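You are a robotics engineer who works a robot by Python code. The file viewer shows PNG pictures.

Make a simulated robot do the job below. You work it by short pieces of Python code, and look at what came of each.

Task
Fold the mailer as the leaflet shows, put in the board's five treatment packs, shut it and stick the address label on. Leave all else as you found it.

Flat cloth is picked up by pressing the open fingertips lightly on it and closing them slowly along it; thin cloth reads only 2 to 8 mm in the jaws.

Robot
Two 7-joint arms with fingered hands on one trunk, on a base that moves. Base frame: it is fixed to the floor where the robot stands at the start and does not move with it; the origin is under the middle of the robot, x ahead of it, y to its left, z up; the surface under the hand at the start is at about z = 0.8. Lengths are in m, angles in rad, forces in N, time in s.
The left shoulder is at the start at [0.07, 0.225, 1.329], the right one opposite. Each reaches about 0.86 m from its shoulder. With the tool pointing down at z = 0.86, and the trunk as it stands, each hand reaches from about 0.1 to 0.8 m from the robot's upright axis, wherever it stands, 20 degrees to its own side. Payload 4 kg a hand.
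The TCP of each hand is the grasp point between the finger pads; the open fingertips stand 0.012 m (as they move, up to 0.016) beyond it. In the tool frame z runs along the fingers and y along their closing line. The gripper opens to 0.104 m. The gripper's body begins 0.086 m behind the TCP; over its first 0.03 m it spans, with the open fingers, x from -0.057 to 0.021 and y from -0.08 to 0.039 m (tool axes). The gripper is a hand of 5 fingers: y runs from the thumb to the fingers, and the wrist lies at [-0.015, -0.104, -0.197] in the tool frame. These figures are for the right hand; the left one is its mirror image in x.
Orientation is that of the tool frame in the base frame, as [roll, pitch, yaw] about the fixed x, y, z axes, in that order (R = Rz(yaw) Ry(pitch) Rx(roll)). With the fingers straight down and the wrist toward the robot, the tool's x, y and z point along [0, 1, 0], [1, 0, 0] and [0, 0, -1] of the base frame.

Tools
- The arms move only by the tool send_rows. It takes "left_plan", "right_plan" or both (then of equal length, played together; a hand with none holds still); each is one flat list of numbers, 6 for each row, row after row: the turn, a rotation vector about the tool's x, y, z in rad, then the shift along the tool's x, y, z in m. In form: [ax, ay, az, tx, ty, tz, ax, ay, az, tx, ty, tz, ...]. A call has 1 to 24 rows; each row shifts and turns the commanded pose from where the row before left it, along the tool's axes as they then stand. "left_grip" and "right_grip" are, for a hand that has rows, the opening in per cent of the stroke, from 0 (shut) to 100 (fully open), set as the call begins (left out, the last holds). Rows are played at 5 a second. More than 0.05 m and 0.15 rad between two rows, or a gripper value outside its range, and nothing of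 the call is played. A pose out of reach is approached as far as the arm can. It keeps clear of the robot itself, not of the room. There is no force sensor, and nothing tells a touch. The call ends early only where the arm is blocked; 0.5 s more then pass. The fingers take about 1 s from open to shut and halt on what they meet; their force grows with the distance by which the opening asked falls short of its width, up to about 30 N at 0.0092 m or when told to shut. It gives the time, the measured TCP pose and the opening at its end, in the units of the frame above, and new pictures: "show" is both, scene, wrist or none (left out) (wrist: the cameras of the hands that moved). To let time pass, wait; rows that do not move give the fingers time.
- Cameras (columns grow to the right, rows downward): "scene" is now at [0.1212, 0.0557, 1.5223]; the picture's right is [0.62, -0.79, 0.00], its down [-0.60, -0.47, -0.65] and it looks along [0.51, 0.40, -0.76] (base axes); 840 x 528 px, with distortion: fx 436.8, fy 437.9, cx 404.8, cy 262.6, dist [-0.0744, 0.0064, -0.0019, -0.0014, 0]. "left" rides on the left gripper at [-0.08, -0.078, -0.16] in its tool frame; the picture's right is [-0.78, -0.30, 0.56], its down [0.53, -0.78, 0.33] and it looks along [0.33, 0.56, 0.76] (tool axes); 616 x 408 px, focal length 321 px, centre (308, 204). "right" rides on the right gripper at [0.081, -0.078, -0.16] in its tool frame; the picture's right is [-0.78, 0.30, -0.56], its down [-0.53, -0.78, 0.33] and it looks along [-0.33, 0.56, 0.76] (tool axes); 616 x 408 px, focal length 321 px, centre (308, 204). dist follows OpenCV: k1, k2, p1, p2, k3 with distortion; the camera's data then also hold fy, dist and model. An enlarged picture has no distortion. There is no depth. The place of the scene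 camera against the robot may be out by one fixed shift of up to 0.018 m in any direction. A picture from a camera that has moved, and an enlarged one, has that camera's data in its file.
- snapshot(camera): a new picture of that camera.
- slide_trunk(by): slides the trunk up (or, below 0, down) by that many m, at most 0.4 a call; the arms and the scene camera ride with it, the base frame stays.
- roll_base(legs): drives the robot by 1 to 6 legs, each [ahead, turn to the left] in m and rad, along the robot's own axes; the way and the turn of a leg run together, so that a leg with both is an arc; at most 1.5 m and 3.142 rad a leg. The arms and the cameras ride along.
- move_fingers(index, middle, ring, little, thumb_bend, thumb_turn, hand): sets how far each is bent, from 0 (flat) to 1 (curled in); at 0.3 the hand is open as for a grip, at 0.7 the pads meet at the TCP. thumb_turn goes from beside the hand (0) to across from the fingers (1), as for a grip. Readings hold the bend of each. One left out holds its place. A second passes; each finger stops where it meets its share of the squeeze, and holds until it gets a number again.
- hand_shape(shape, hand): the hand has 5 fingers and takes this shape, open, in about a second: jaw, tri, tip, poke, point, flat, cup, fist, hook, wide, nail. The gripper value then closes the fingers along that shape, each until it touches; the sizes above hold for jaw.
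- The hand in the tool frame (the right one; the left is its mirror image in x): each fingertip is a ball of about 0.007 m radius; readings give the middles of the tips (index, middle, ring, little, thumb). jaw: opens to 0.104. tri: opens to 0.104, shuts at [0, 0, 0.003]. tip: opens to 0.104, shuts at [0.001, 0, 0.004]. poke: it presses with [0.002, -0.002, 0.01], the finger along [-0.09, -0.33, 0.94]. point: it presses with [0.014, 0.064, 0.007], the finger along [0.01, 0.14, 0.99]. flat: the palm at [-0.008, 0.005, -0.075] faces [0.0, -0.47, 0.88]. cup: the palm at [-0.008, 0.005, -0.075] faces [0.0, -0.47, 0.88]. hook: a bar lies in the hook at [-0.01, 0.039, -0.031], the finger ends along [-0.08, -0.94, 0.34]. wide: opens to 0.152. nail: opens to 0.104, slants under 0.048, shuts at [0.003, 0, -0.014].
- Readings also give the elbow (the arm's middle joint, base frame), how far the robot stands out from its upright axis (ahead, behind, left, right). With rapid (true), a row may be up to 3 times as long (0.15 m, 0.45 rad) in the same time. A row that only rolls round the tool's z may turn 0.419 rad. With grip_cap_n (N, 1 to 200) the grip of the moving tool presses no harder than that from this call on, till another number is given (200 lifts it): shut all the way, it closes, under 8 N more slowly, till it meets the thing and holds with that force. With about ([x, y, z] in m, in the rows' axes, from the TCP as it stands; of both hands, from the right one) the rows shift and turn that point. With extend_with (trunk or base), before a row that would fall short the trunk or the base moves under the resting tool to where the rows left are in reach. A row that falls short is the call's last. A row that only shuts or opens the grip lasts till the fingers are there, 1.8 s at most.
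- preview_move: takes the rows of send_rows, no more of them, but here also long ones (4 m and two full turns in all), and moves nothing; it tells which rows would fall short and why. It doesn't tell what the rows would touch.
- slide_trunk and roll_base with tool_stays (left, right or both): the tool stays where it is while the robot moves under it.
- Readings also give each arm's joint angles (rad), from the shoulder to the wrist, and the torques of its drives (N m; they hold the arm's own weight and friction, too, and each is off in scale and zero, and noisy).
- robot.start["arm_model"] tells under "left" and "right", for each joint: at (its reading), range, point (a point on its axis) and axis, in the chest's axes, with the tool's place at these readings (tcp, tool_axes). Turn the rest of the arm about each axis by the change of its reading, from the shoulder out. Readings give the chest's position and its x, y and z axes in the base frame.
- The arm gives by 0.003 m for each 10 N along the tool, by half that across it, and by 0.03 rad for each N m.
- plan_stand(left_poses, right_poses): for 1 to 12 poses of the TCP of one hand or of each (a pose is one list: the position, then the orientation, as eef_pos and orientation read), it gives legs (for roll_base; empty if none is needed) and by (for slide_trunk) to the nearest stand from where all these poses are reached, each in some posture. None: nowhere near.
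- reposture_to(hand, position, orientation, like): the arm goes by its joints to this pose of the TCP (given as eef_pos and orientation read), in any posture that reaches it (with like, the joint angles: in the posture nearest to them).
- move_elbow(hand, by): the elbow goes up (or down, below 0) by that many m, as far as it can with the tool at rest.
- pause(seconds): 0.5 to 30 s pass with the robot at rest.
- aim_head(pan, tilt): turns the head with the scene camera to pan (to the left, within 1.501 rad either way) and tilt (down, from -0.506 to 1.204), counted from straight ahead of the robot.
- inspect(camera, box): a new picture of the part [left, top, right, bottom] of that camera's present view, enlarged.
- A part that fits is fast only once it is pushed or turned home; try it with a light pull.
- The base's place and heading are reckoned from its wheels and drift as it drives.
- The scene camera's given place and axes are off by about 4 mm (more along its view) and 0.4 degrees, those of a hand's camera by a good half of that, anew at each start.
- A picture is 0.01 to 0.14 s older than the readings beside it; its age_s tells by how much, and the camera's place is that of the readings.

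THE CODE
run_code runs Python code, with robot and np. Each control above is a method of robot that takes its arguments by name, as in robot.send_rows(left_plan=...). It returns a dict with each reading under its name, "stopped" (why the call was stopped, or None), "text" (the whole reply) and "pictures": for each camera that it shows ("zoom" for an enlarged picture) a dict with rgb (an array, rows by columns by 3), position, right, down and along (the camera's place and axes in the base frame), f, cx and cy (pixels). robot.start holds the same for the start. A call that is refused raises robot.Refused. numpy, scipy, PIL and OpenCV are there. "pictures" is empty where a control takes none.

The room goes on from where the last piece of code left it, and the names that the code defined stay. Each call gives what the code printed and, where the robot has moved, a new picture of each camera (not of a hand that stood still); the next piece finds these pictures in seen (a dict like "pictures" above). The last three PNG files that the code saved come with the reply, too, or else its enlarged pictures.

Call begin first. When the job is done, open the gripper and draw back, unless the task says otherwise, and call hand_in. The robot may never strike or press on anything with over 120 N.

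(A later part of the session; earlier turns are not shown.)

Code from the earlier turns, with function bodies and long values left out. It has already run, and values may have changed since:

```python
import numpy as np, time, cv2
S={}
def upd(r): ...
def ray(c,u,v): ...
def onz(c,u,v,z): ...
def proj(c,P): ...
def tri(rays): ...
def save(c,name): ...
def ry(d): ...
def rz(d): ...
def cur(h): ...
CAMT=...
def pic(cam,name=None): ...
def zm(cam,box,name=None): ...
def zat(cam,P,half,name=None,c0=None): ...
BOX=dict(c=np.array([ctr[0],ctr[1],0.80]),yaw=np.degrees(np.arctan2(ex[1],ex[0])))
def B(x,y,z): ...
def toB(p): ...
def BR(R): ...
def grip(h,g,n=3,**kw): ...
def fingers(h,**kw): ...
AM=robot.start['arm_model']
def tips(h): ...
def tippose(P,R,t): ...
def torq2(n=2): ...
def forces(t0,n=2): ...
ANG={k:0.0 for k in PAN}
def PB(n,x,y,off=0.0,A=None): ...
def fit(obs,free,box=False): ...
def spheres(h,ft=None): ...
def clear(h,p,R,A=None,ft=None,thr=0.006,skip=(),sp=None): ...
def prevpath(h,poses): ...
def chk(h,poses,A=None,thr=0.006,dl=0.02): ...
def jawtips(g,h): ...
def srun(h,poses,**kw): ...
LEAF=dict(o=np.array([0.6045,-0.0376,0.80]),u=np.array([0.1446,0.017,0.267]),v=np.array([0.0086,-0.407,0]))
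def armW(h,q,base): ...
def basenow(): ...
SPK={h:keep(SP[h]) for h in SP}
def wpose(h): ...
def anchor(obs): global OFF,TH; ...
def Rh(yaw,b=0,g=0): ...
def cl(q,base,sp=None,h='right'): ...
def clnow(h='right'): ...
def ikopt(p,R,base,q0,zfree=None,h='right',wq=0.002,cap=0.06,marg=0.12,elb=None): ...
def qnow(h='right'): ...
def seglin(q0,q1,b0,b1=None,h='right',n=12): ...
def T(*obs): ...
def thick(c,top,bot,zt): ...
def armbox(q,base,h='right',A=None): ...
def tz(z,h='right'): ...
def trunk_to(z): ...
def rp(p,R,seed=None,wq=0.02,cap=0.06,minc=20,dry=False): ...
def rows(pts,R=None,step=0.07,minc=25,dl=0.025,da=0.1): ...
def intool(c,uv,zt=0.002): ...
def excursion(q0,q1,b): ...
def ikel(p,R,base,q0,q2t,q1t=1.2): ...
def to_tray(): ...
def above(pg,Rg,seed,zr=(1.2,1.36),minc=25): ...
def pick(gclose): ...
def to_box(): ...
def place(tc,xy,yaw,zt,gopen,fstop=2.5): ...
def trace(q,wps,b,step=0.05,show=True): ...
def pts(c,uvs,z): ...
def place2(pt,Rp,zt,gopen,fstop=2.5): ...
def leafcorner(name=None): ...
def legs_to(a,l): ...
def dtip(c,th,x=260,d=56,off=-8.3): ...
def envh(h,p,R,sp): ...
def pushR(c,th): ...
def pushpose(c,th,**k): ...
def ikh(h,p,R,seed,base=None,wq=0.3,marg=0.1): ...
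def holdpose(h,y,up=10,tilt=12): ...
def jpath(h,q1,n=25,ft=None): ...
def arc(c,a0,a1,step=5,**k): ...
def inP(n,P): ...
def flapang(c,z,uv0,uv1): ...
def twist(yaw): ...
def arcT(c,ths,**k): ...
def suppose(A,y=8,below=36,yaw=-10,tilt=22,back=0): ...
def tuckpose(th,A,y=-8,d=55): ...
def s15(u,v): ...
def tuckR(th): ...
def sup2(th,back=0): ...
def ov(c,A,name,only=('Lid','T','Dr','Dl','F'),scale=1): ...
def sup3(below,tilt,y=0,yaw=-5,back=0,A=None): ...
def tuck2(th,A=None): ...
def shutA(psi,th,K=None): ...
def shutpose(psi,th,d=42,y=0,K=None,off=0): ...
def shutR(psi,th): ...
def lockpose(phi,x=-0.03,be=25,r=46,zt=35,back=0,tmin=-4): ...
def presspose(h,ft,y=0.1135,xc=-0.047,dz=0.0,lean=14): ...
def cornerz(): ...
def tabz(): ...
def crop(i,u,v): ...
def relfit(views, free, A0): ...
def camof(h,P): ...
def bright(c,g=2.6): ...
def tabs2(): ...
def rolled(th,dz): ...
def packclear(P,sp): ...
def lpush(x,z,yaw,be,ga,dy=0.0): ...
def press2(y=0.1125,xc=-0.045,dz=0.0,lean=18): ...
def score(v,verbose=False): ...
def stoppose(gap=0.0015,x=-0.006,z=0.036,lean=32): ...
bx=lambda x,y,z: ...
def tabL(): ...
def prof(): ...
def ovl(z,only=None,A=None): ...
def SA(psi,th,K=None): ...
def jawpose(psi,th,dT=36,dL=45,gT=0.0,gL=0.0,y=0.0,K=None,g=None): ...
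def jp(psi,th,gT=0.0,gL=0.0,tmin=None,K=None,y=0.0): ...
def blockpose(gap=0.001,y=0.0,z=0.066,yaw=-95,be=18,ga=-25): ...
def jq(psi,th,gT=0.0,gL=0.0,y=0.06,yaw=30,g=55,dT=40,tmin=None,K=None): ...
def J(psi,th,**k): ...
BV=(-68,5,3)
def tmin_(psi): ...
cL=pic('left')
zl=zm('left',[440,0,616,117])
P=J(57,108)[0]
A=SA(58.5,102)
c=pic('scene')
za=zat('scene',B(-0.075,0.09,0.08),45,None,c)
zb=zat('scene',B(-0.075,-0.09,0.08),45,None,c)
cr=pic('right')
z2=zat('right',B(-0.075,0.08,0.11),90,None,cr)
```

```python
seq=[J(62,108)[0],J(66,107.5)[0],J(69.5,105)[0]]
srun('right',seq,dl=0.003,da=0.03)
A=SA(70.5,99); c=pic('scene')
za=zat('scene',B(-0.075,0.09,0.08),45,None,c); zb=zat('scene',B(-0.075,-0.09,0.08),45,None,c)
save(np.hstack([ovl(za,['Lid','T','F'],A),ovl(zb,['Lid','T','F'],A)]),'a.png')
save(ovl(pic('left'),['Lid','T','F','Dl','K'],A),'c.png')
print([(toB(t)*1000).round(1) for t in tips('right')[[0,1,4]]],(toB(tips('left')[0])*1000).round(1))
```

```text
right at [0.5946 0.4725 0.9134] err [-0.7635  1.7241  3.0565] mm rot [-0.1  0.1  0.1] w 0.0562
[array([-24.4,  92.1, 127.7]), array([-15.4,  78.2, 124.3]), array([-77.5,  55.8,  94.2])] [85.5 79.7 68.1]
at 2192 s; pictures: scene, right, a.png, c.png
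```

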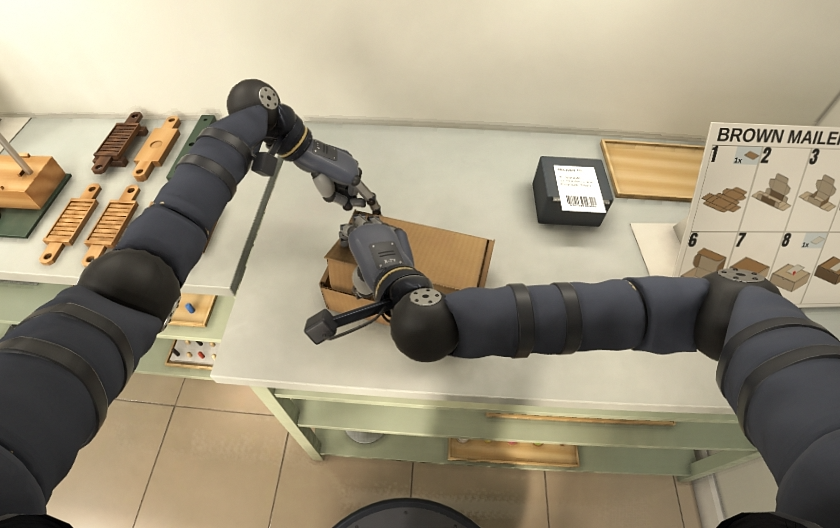

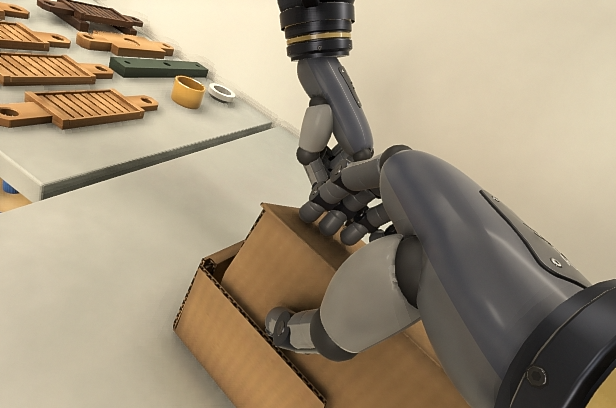

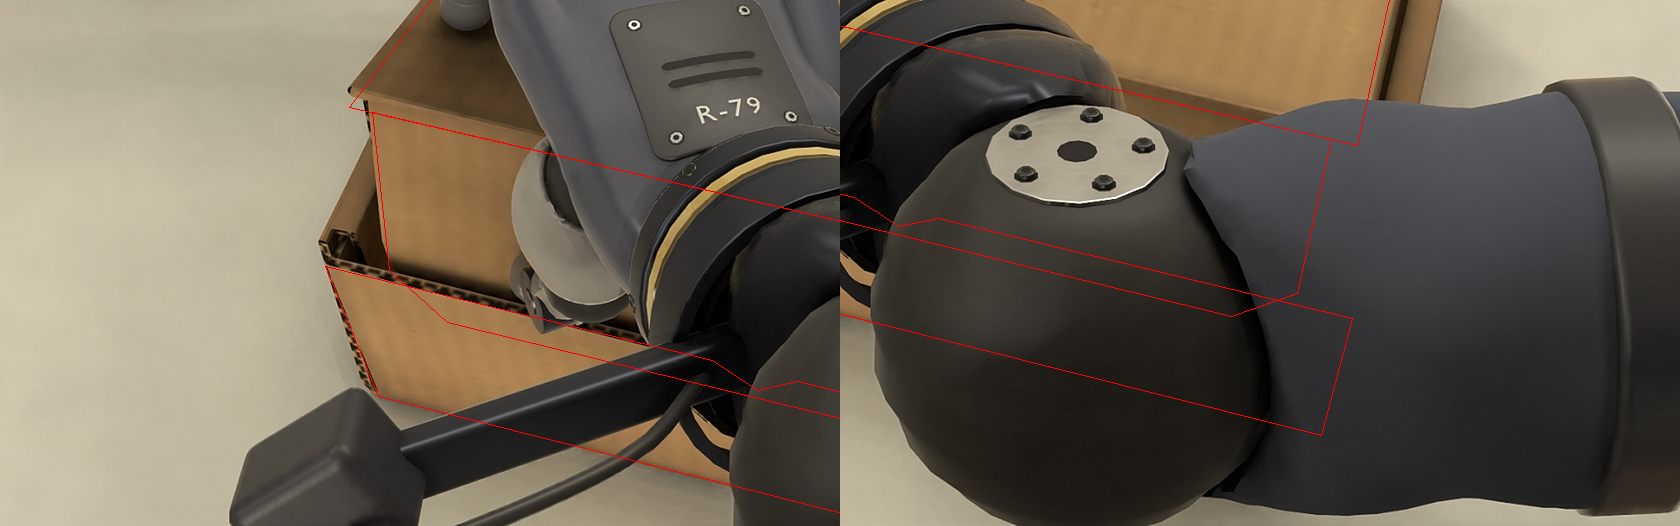

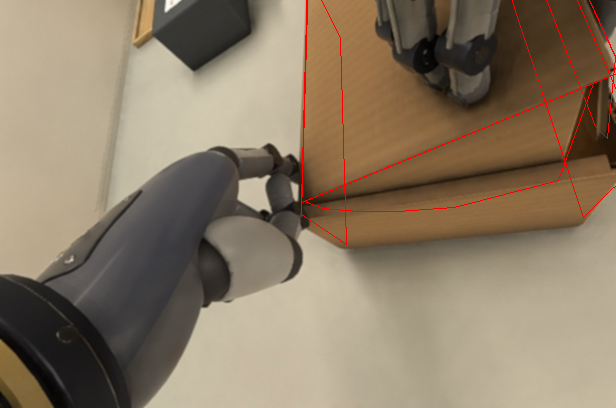

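```python
print(S['right_bend'])
fingers('right',thumb_bend=0.28); upd(robot.pause(seconds=0.5))
FT=np.array(S['right_fingertips']); print(FT,S['right_bend'])
print([(toB(t)*1000).round(1) for t in tips('right')],(toB(tips('left')[0])*1000).round(1))
p,R=cur('right'); pm=toB(p+R@FT[1]); Rb=rz(-BOX['yaw'])@R; print(pm*1000)
H=np.array([0.0758,0,0.078])
def lidpush(dpsi,dtilt):
    Q=ry(-dpsi); P=H+Q@(pm-H); return tippose(B(*P),BR(ry(dtilt)@Rb),FT[1])
for dp,dt in [(4,0),(8,1),(12,2),(16,3),(20,4),(22,4)]:
    P=lidpush(dp,dt); ps=68.5+dp; A=SA(ps,float(np.interp(ps,[68,80,90],[97,93,91])))
    print(dp,(toB(P[0]+P[1]@FT[1])*1000).round(1),list(clear('right',*P,A,ft=FT,thr=0.012).items())[:8])
```

```text
[0.48, 0.48, 0.48, 0.48, 0.49, 1.0]
[[ 0.0058  0.0362  0.0037]
 [-0.0111  0.0359  0.003 ]
 [-0.0279  0.0358  0.0005]
 [-0.0418  0.0381 -0.0116]
 [-0.0047 -0.0611  0.0012]] [0.48, 0.48, 0.48, 0.48, 0.33, 1.0]
[array([-24. ,  92.4, 127.5]), array([-15. ,  78.3, 124.5]), array([ -6.5,  63.7, 123.2]), array([ -0.3,  48.5, 131.9]), array([-95.1,  41.5,  83.4])] [83.  79.9 68.6]
[-14.3211  76.4741 121.6955]
4 [-17.1  76.5 115.3] [('Lid:midT', 0), ('Lid:idxT', 0), ('Lid:ringT', 1), ('Lid:mid3', 6), ('Lid:idx3', 6), ('F:thT', 7), ('Lid:ring3', 7), ('Dl:idxT', 10)]
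8 [-19.5  76.5 108.7] [('Lid:midT', 0), ('Lid:ringT', 0), ('Lid:idxT', 1), ('Lid:mid3', 6), ('Lid:ring3', 6), ('Lid:idx3', 7), ('Lid:litT', 10), ('F:thT', 10)]
12 [-21.4  76.5 102. ] [('Lid:ringT', -1), ('Lid:midT', 0), ('Lid:idxT', 1), ('Lid:ring3', 6), ('Lid:mid3', 6), ('Lid:idx3', 8), ('Lid:litT', 9), ('Dl:idxT', 11)]
16 [-22.9  76.5  95.2] [('Lid:ringT', -1), ('Lid:midT', 0), ('Lid:idxT', 2), ('Lid:ring3', 5), ('Lid:mid3', 5), ('Lid:litT', 8), ('Lid:idx3', 8), ('Dl:idxT', 11)]
20 [-23.8  76.5  88.2] [('Lid:ringT', -2), ('Lid:midT', 0), ('Lid:idxT', 3), ('Lid:ring3', 4), ('Lid:mid3', 5), ('Lid:litT', 6), ('Lid:idx3', 9), ('Dl:idxT', 12)]
22 [-24.1  76.5  84.8] [('Lid:ringT', -2), ('Lid:midT', 0), ('Lid:idxT', 3), ('Lid:ring3', 3), ('Lid:mid3', 5), ('Lid:litT', 6), ('Lid:idx3', 9), ('Lid:lit3', 12)]
at 2194 s; pictures: scene, right
```

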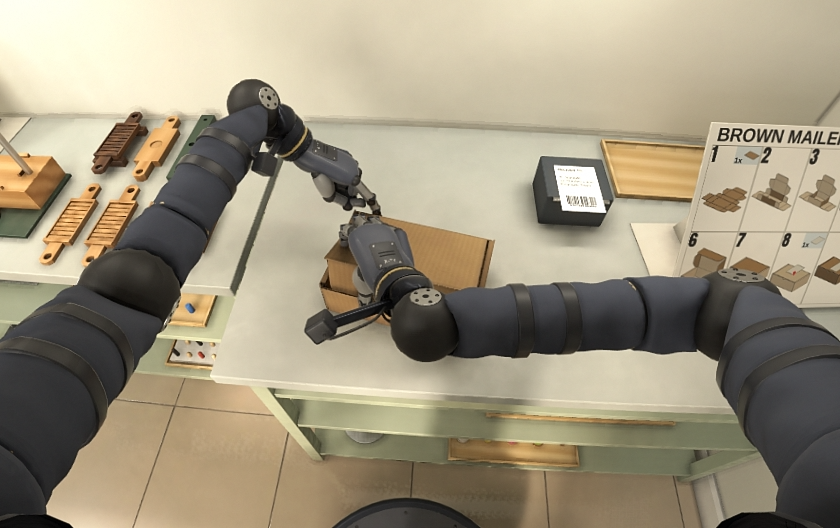

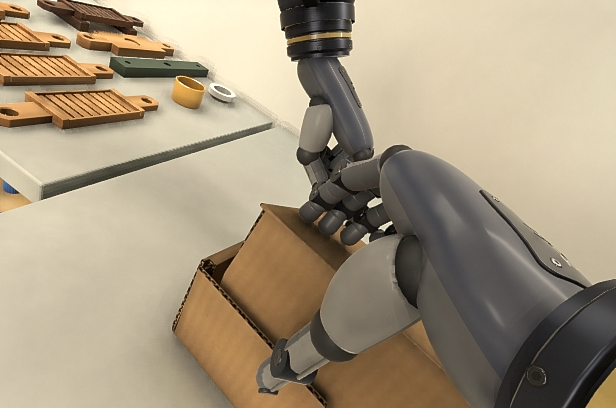

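```python
t0=torq2(1)
for dp,dt in [(6,0),(12,1),(17,1),(20,1)]:
    srun('right',[lidpush(dp,dt)],dl=0.003,da=0.03,verbose=False)
    f=forces(t0,1); print(dp,f,(toB(tips('right')[1])*1000).round(1),S['right_bend'])
    if f['right'][2]>12: break
cr=pic('right'); zat('right',B(-0.075,0.09,0.07),70,'a.png',cr)
```

```text
6 {'left': array([-0.1, -0.1, -0.3]), 'right': array([ 1.7, -1. ,  2.2])} [-17.5  79.3 114.9] [0.48, 0.47, 0.48, 0.48, 0.33, 1.0]
12 {'left': array([-0.4, -0.1, -0.3]), 'right': array([0.2, 0.1, 2.6])} [-22.1  79.9 104.9] [0.48, 0.47, 0.48, 0.48, 0.33, 1.0]
17 {'left': array([-0.5, -0.1, -0.3]), 'right': array([ 2.3,  1.7, -0.4])} [-23.9  78.3  94.6] [0.48, 0.47, 0.48, 0.48, 0.33, 1.0]
20 {'left': array([-0.4, -0.2, -0.5]), 'right': array([1.2, 1.3, 1.1])} [-23.9  79.1  90.7] [0.48, 0.47, 0.47, 0.48, 0.33, 1.0]
at 2200 s; pictures: scene, right, a.png
```

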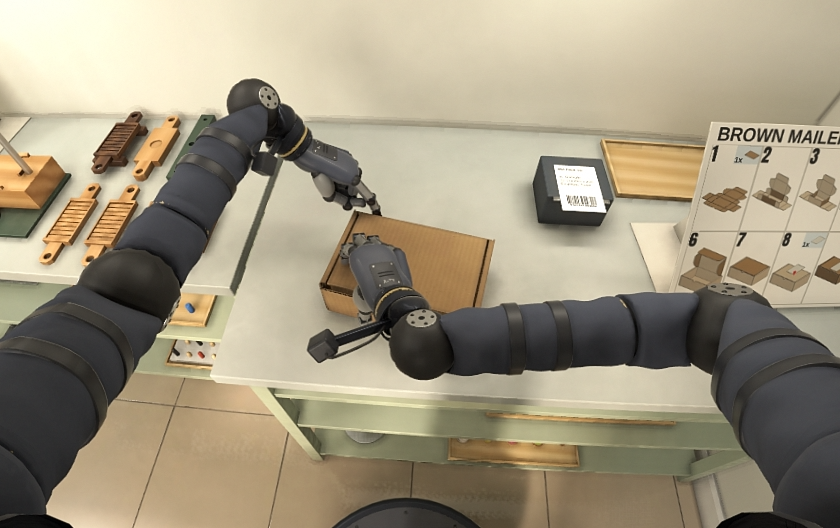

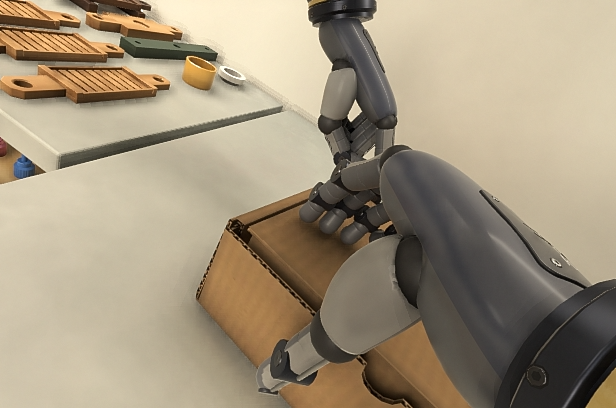

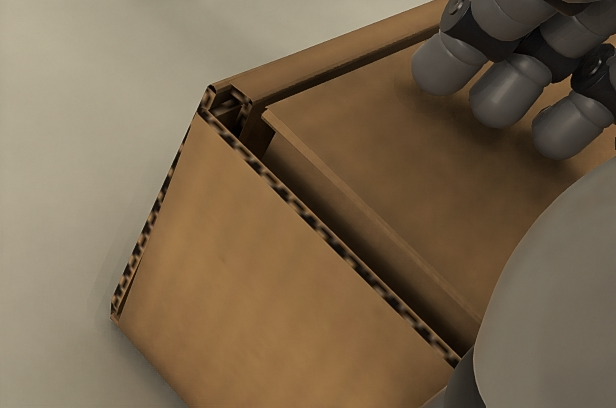

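```python
for dp in [22,24,25.5]:
    srun('right',[lidpush(dp,1)],dl=0.002,da=0.03,verbose=False)
    f=forces(t0,1); print(dp,f,(toB(tips('right')[1])*1000).round(1),S['right_bend'])
    if f['right'][2]>9: break
cr=pic('right'); zat('right',B(-0.075,0.09,0.07),70,'a.png',cr)
```

```text
22 {'left': array([-0.3, -0.1, -0.5]), 'right': array([1.7, 1.3, 0.2])} [-25.   78.6  87.6] [0.48, 0.48, 0.47, 0.48, 0.33, 1.0]
24 {'left': array([ 0.3, -0.2, -0.8]), 'right': array([ 0.3, -0.1,  4.7])} [-24.4  78.9  85.7] [0.48, 0.47, 0.47, 0.48, 0.33, 1.0]
25.5 {'left': array([ 0.3,  0. , -0.9]), 'right': array([ 0.5, -0.5,  8. ])} [-26.3  79.7  86.6] [0.48, 0.47, 0.47, 0.48, 0.33, 1.0]
at 2203 s; pictures: scene, right, a.png
```

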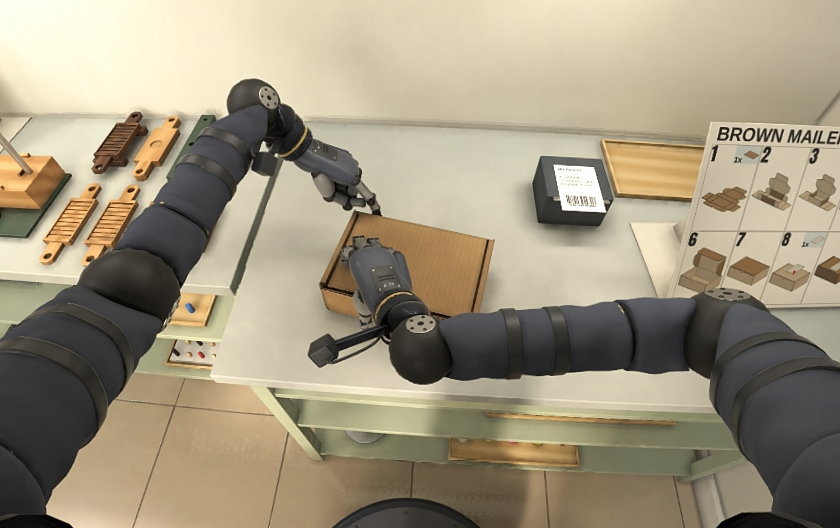

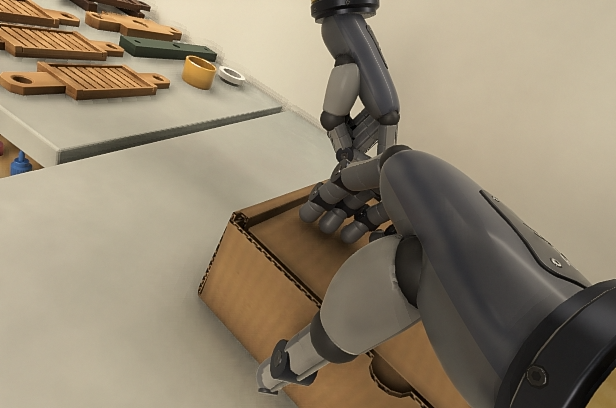

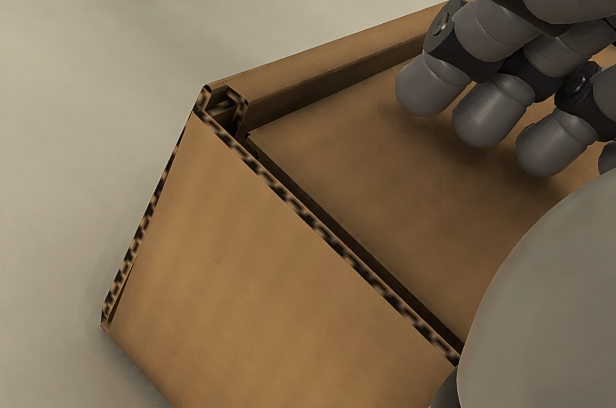

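```python
wl=[blockpose(0.013,0.08,0.069,*BV),blockpose(0.016,0.15,0.085,*BV),blockpose(-0.06,0.19,0.10,*BV)]
ANG.update(K=90,Lid=91.5,T=90,Dl=88,Dr=88)
m=chk('left',wl,thr=0.008)
srun('left',wl,dl=0.01)
for k in range(3): upd(robot.pause(seconds=30))
cL=pic('left'); a=zat('left',B(-0.073,0.107,0.078),40,None,cL)
srun('right',[lidpush(19,1)],dl=0.002,verbose=False); srun('right',[lidpush(10,1)],dl=0.003)
upd(robot.pause(seconds=3)); b=zat('left',B(-0.073,0.107,0.078),40,None,cL)
upd(robot.pause(seconds=15)); c_=zat('left',B(-0.073,0.107,0.078),40,None,cL)
save(np.hstack([a['rgb'],b['rgb'],c_['rgb']]),'a.png')
```

```text
clear left {} | every row is in reach
left at [0.6988 0.6356 0.8999] err [-1.4443 -0.9115 -1.7634] mm rot [-0.2  0.1 -0. ] w 0.028
right at [0.5881 0.4749 0.8966] err [-1.0807  2.7072  1.9542] mm rot [-0.1  0.1 -0. ] w 0.0818
at 2319 s; pictures: scene, right, left, a.png
```

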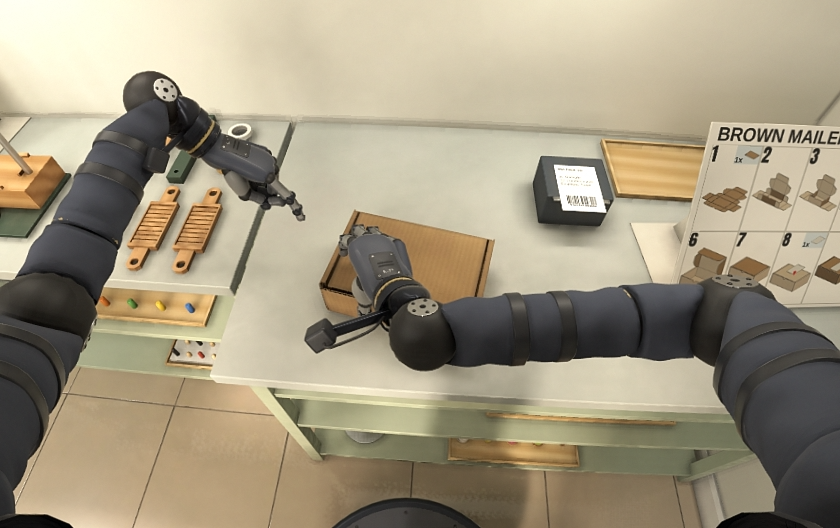

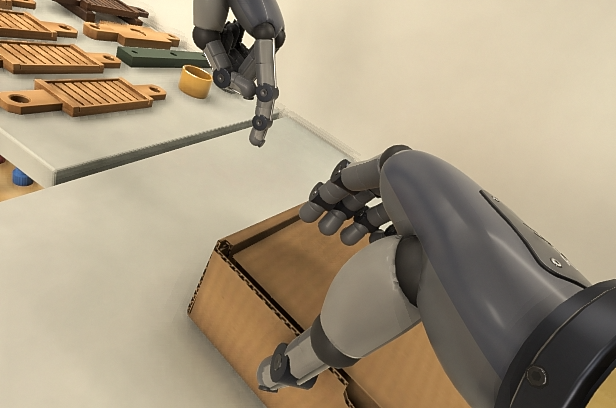

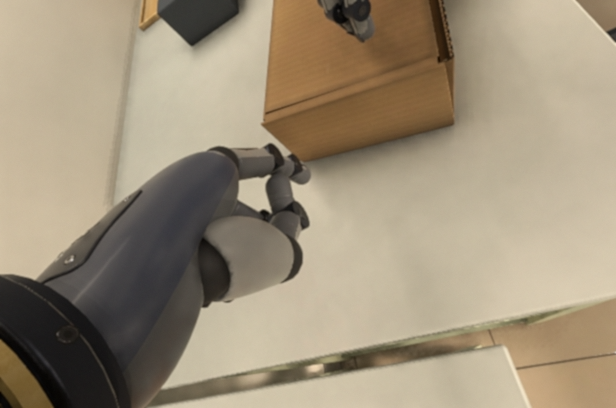

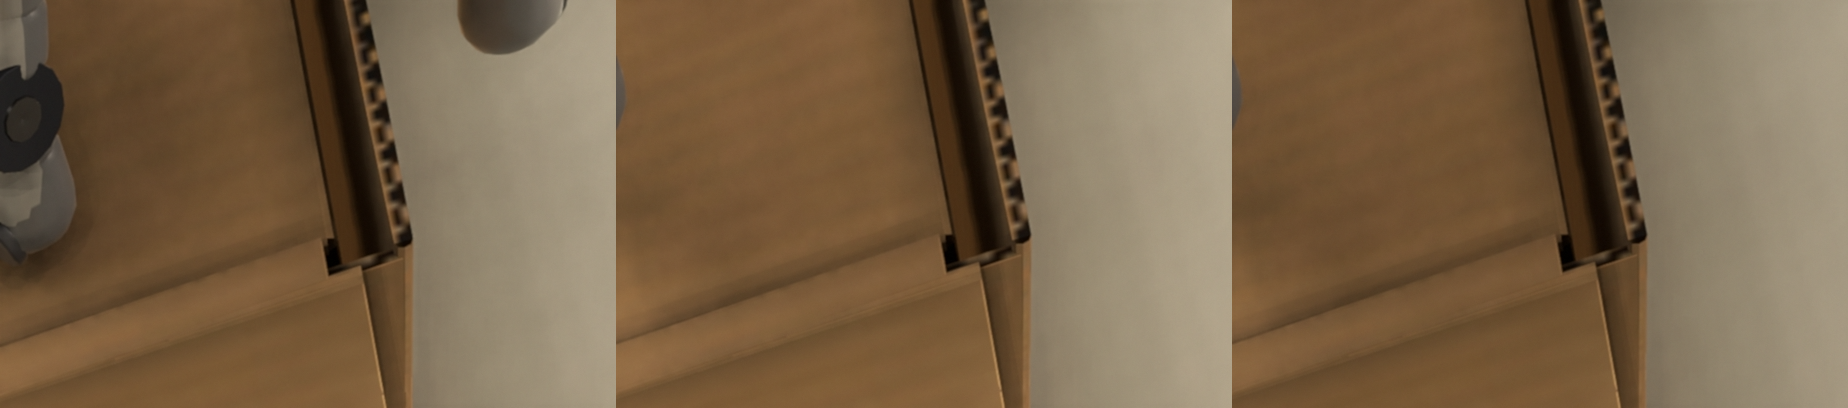

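```python
p,R=cur('right')
up1=(p+[0,0,0.06],R); print(chk('right',[up1],thr=0.01))
srun('right',[up1],dl=0.015)
Pw=(np.array([0.60,0.22,0.96]),Rh(0,0,-15))
trunk_to(1.30); print(wpose('right')[0],wpose('left')[0])
m=chk('right',[Pw],thr=0.03)
if m>15: srun('right',[Pw],dl=0.02,da=0.1); print(clnow())
c=pic('scene')
zat('scene',[0.81,0.09,0.87],42,'a.png',c)
cr=pic('right'); zat('right',[0.80,0.09,0.87],85,'b.png',cr)
```

```text
clear right {} | every row is in reach
99
right at [0.5873 0.4749 0.9567] err [-1.8413  2.6702  2.0542] mm rot [-0.1  0.1 -0. ] w 0.0818
[0.5884 0.4739 1.0208] [0.7002 0.6361 0.9648]
clear right {} | every row is in reach
right at [0.5998 0.2197 0.9593] err [-0.2334 -0.2823 -0.7   ] mm rot [ 0.3 -0.3  0.2] w 0.0818
({'leaf': 204, 'strut': 265, 'wall': 408, 'rwall': 335, 'shelf': 404, 'brk': 595, 'disp': 140}, array([ 0.375, -0.094,  1.18 ]), array([ 0.96,  0.95, -1.56,  2.24,  0.06, -1.32,  1.58]), np.float64(1.299))
at 2325 s; pictures: scene, right, left, a.png, b.png
```

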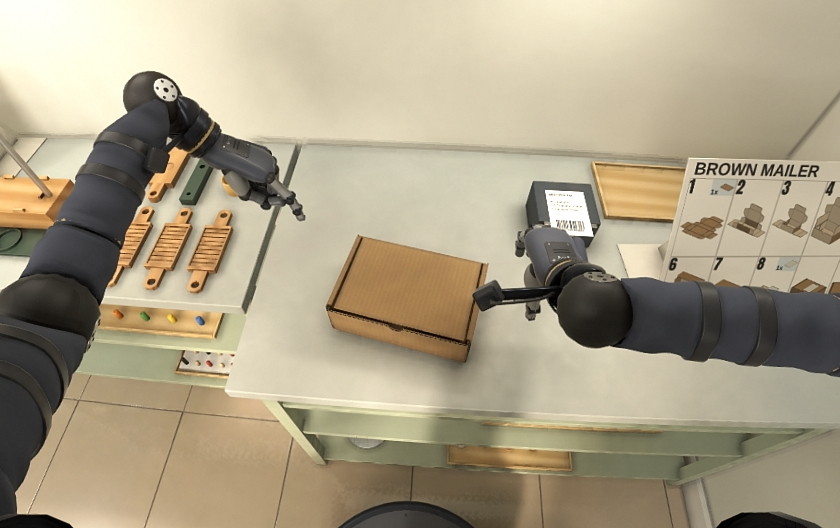

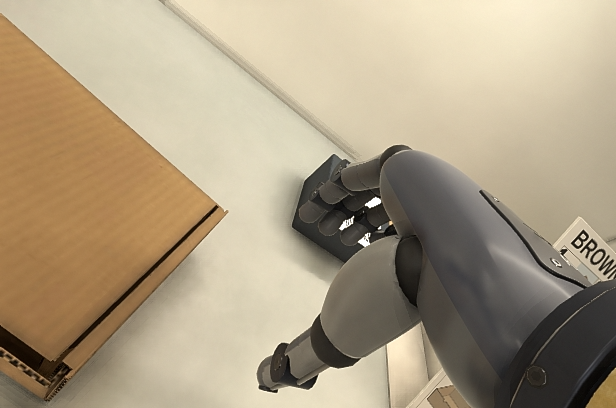

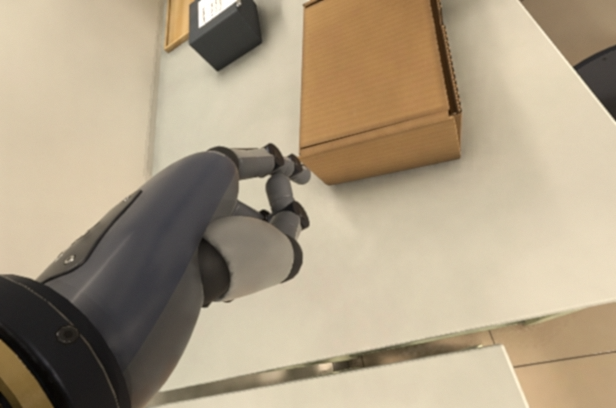

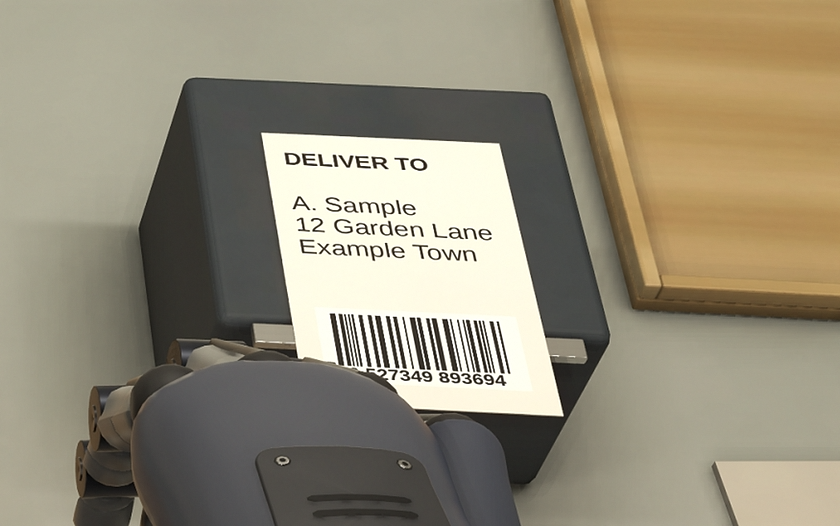

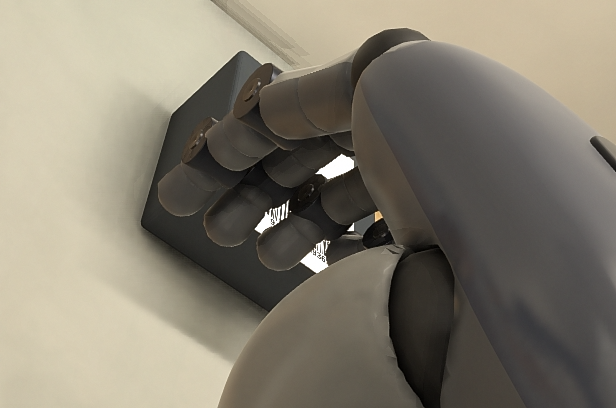

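```python
Pw=(np.array([0.53,0.20,0.89]),Rh(20,0,-15))
grip('right',40,5)
m=chk('right',[Pw],thr=0.03)
if m>12: srun('right',[Pw],dl=0.02,da=0.1); print(clnow())
upd(robot.aim_head(pan=-0.62,tilt=0.80))
c=pic('scene','s.png')
```

```text
clear right {} | every row is in reach
right at [0.5288 0.1995 0.8899] err [-1.2396 -0.4825 -0.1   ] mm rot [ 0.1 -0.3  0.1] w 0.0422
({'leaf': 209, 'strut': 279, 'wall': 478, 'rwall': 294, 'shelf': 491, 'brk': 634, 'disp': 173}, array([ 0.313, -0.132,  1.189]), array([ 0.81,  1.16, -1.72,  2.24, -0.29, -0.87,  1.58]), np.float64(1.296))
at 2330 s; pictures: scene, right, s.png
```

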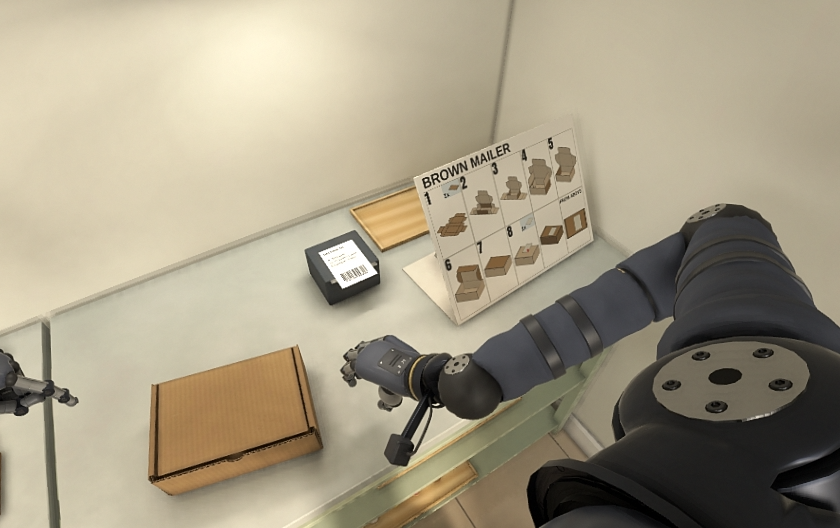

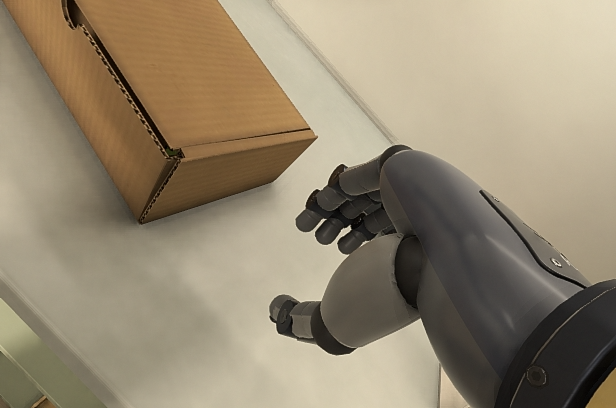

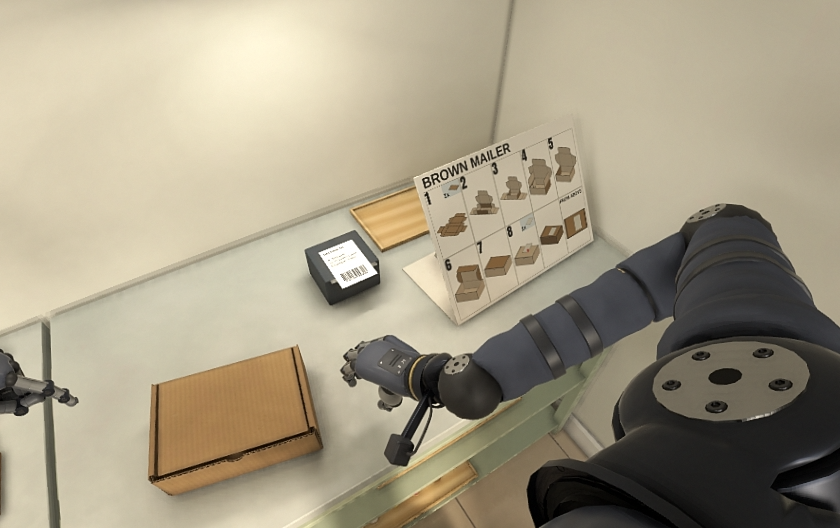

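```python
z=zm('scene',[480,185,630,280])
L=LEAF; o,u_,v_=L['o'],L['u'],L['v']
ss=np.linspace(0.36,1.03,1300); tt_=np.linspace(0.52,-0.04,820)
Pp=o+tt_[:,None,None]*u_+ss[None,:,None]*v_
uv=proj(z,Pp.reshape(-1,3)).astype(np.float32)
img=cv2.remap(z['rgb'],uv[:,0].reshape(820,1300),uv[:,1].reshape(820,1300),cv2.INTER_CUBIC)
save(img,'a.png')
zs=zm('scene',[280,225,410,307],'b.png')
```

```text
at 2330 s; pictures: a.png, b.png
```

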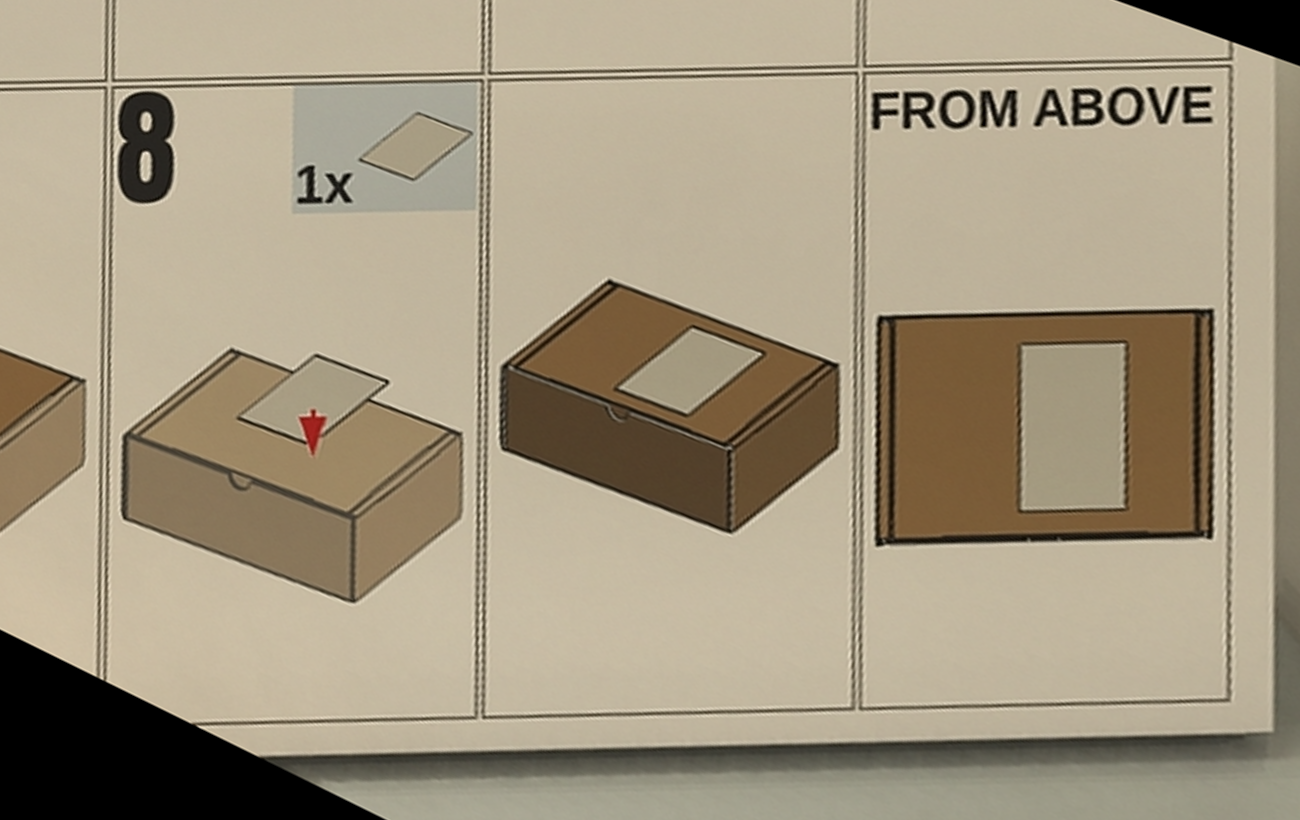

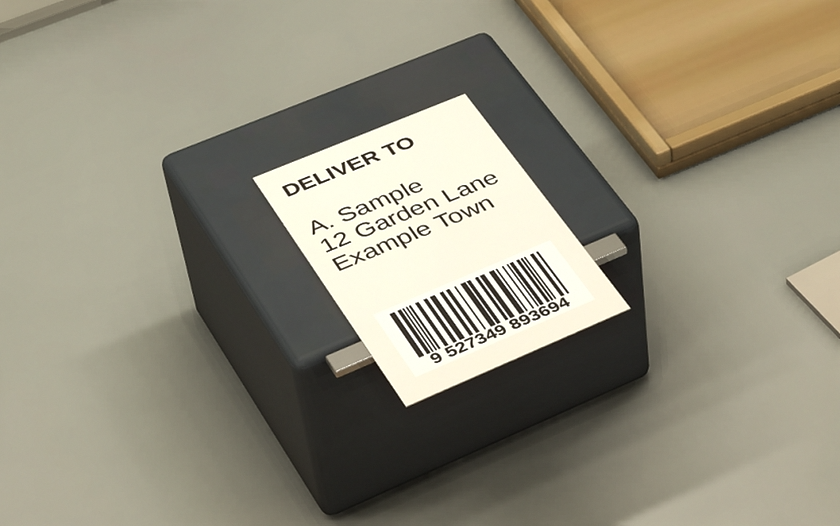

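```python
LC=[(406,406),(630,309),(465,94),(253,177)]
for zz in [0.87,0.875,0.88]:
    Pq=np.array([onz(zs,*uv,zz) for uv in LC]); print(zz,Pq[:,:2].round(4).tolist(),np.linalg.norm(Pq-np.roll(Pq,1,0),axis=1).round(4))
print('disp base',onz(zs,331,516,0.8),onz(zs,648,376,0.8),onz(zs,196,312,0.8))
FLIP=np.array([[0,-1,0],[0,0,-1],[1,0,0.]]).T
def Rf(yaw,tilt=0): return rz(yaw)@ry(tilt)@FLIP
SPK['right']=spheres('right',jawtips(30,'right'))[:2]
rs=np.random.default_rng(1)
def allik(h,p,R,n=14):
    out=[]; rng=np.array(AM[h]['range'])
    for k in range(n):
        q,e,el=ikh(h,p,R,rs.uniform(rng[:,0],rng[:,1])*0.8,wq=0.02)
        if e<1e-3 and not any(np.abs(q-o[0]).max()<0.3 for o in out): out.append((q,el))
    return out
for nm,p_,R_ in [('disp',np.array([0.765,0.09,0.878]),Rf(0)),('lid',B(-0.04,-0.02,0.115),Rf(-13,20))]:
    for q,el in allik('right',p_,R_): print(nm,q.round(2),el.round(2),min(cl(q,basenow()).items(),key=lambda kv:kv[1]),cl(q,basenow())['leaf'])
```

```text
0.87 [[0.753, 0.1328], [0.7506, 0.0568], [0.8652, 0.0536], [0.8677, 0.1296]] [0.1147 0.076  0.1146 0.0761]
0.875 [[0.7489, 0.1344], [0.7465, 0.059], [0.8601, 0.0557], [0.8626, 0.1312]] [0.1138 0.0754 0.1137 0.0755]
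0.88 [[0.7447, 0.1359], [0.7423, 0.0611], [0.855, 0.0579], [0.8575, 0.1327]] [0.1129 0.0748 0.1128 0.0748]
disp base [0.783 0.153 0.8  ] [0.779  0.0375 0.8   ] [0.889  0.1525 0.8   ]
disp [ 0.72  0.86 -1.34  1.51 -0.06 -0.68 -1.65] [ 0.36 -0.07  1.13] ('disp', -8) 64
disp [ 0.22 -0.17  0.43  1.51  0.16 -0.79  2.62] [0.28 0.21 0.98] ('disp', -8) 64
lid [ 0.06 -0.2  -0.7   1.8   2.56  1.6   0.84] [0.22 0.24 0.98] ('disp', 266) 404
lid [ 0.3   0.02 -0.95  1.8  -0.29 -1.75 -1.99] [0.3  0.17 0.98] ('disp', 266) 353
lid [ 1.33  0.1  -2.04  1.8  -2.43  1.49  2.23] [0.51 0.16 1.21] ('disp', 266) 269
at 2330 s; pictures: none, as the robot has not moved
```

```python
Pu=(np.array([0.60,0.20,1.0]),Rh(10,0,-40)); print(chk('right',[Pu],thr=0.03))
srun('right',[Pu],dl=0.02,da=0.1,grips={'right':30})
Ps=(np.array([0.665,0.13,0.97]),Rf(0))
q1,e,el=ikh('right',*Ps,[0.72,0.86,-1.34,1.8,-0.06,-0.68,-1.65]); print(qnow().round(2),q1.round(2),e)
print(jpath('right',q1))
b=basenow(); q0=qnow()
rollp=[armW('right',q0+(q1-q0)*t,b)[:2] for t in np.linspace(0,1,13)[1:]]
for P,t in zip(rollp,np.linspace(0,1,13)[1:]): print(P[0].round(3),(P[0]+P[1]@CAMT['right']['p']).round(3),min(cl(q0+(q1-q0)*t,b).items(),key=lambda kv:kv[1]))
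print(prevpath('right',rollp[:-1]+[Ps]))
```

```text
clear right {} | every row is in reach
99
right at [0.6003 0.1999 0.9999] err [ 0.2835 -0.1078 -0.1   ] mm rot [0.1 0.3 0.1] w 0.03
[ 0.81  1.15 -1.61  2.3  -0.64 -1.11  1.8 ] [ 0.67  1.05 -1.31  2.09 -0.04 -1.06 -1.65] 7.458599563858748e-06
(array([0.6 , 0.12, 0.97]), array([0.67, 0.2 , 1.  ]), 'box', 98, 'env', 94)
[0.606 0.186 0.992] [0.429 0.247 1.048] ('disp', 166)
[0.611 0.172 0.984] [0.43  0.235 1.023] ('disp', 156)
[0.615 0.158 0.978] [0.43  0.218 1.002] ('disp', 145)
[0.62  0.146 0.975] [0.431 0.196 0.987] ('disp', 137)
[0.625 0.135 0.974] [0.433 0.172 0.977] ('disp', 130)
[0.631 0.127 0.974] [0.436 0.146 0.974] ('disp', 125)
[0.637 0.121 0.975] [0.441 0.121 0.976] ('disp', 120)
[0.643 0.118 0.976] [0.448 0.098 0.984] ('disp', 115)
[0.649 0.118 0.977] [0.459 0.078 0.997] ('disp', 109)
[0.655 0.12  0.976] [0.472 0.063 1.013] ('disp', 104)
[0.661 0.124 0.974] [0.487 0.053 1.03 ] ('disp', 99)
[0.665 0.13  0.97 ] [0.505 0.049 1.048] ('disp', 94)
every row is in reach
at 2332 s; pictures: scene, right
```

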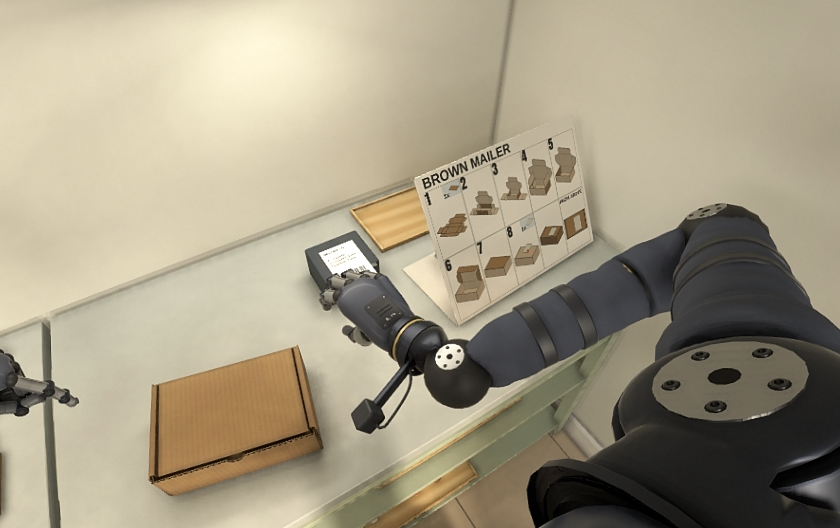

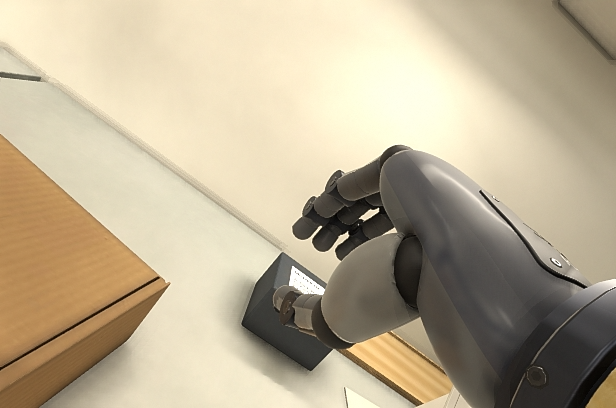

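```python
srun('right',rollp[:-1]+[Ps],dl=0.02,da=0.13); print(clnow())
cr1=pic('right'); zr1=zat('right',[0.80,0.095,0.877],60,'a.png',cr1)
P2=(np.array([0.685,0.11,0.885]),Rf(0)); print(chk('right',[P2],thr=0.03))
srun('right',[P2],dl=0.015); print(clnow())
cr2=pic('right'); zr2=zat('right',[0.79,0.095,0.877],65,'b.png',cr2)
```

```text
right at [0.6651 0.1302 0.97  ] err [ 0.1436  0.1895 -0.    ] mm rot [ 0.2 -0.3 -0. ] w 0.03
({'leaf': 143, 'strut': 207, 'wall': 384, 'rwall': 326, 'shelf': 394, 'brk': 561, 'disp': 95}, array([ 0.395, -0.1  ,  1.25 ]), array([ 1.39,  0.99, -2.17,  2.09, -0.05, -1.08, -1.2 ]), np.float64(1.298))
clear right {'table:mid1': 28, 'table:mid2': 29} | every row is in reach
28
right at [0.6851 0.1109 0.8864] err [0.0763 0.9266 1.4   ] mm rot [ 0.1 -0.2  0.1] w 0.03
({'leaf': 118, 'strut': 189, 'wall': 364, 'rwall': 346, 'shelf': 401, 'brk': 568, 'disp': 54}, array([ 0.403, -0.08 ,  1.207]), array([ 1.2 ,  0.89, -2.15,  1.8 , -0.22, -0.94, -1.04]), np.float64(1.298))
at 2340 s; pictures: scene, right, a.png, b.png
```

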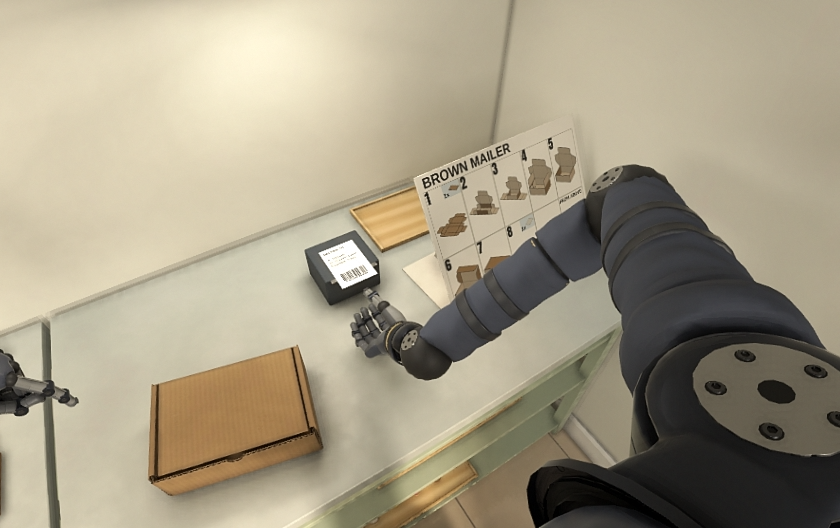

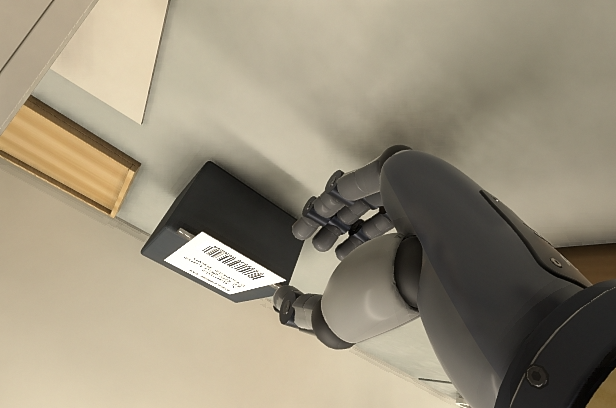

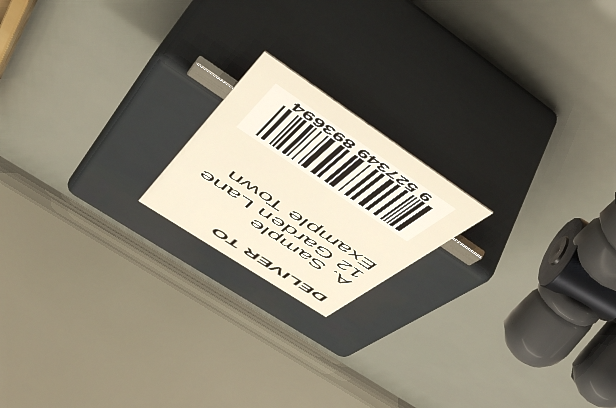

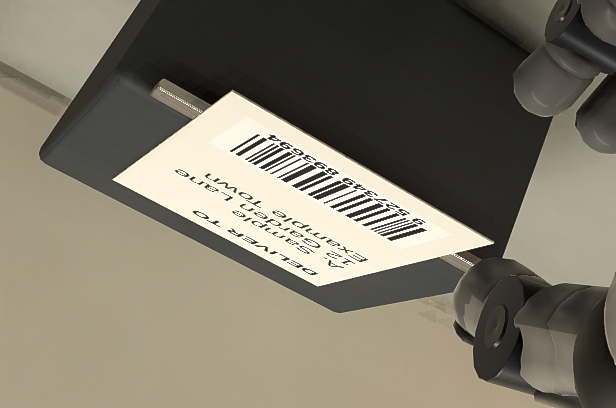

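```python
obs={'FL':[(zs,(406,406)),(zr1,(493,212)),(zr2,(494,243))],'FR':[(zs,(630,309)),(zr1,(265,52)),(zr2,(232,91))],'RR':[(zs,(465,94)),(zr1,(139,200)),(zr2,(113,180))],'RL':[(zs,(253,177)),(zr1,(326,316)),(zr2,(317,285))]}
LAB={}
for k,o_ in obs.items():
    X_,r_=tri([ray(c,*uv) for c,uv in o_]); X2,r2=tri([ray(c,*uv) for c,uv in o_[1:]]); LAB[k]=X_
    print(k,X_.round(4),np.round(np.array(r_)*1000,1),'| hand cam only',X2.round(4))
print('bar R front',tri([ray(zs,626,247),ray(zr1,199,56),ray(zr2,161,79)]))
print('bar L front',tri([ray(zs,334,370),ray(zr1,485,251)]))
Pq=np.array([LAB[k] for k in ['FL','FR','RR','RL']]); print(np.linalg.norm(Pq-np.roll(Pq,1,0),axis=1).round(4))
print(proj(cr2,tips('right')))
zz=zm('right',[270,205,350,335],'a.png')
```

```text
FL [0.7505 0.1333 0.8749] [1.4 0.3 1.4] | hand cam only [0.7505 0.1327 0.8755]
FR [0.7477 0.0575 0.8755] [1.8 0.5 1.6] | hand cam only [0.7484 0.0569 0.8759]
RR [0.8603 0.0549 0.8758] [1.2 0.2 1.2] | hand cam only [0.8604 0.0544 0.8762]
RL [0.8638 0.1303 0.875 ] [1.1 0.6 1.4] | hand cam only [0.8657 0.1304 0.8747]
bar R front (array([0.7732, 0.0445, 0.872 ]), [0.0008042727260436439, 0.00039142341391036395, 0.001192634886843433])
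bar L front (array([0.7764, 0.1451, 0.8711]), [0.0004126481501109819, 0.0004126481501111562])
[0.1134 0.0759 0.1126 0.0755]
[[307.6861 230.1403]
 [327.861  243.4154]
 [349.3125 253.9767]
 [379.4639 258.2311]
 [291.9913 301.0527]]
at 2340 s; pictures: a.png
```

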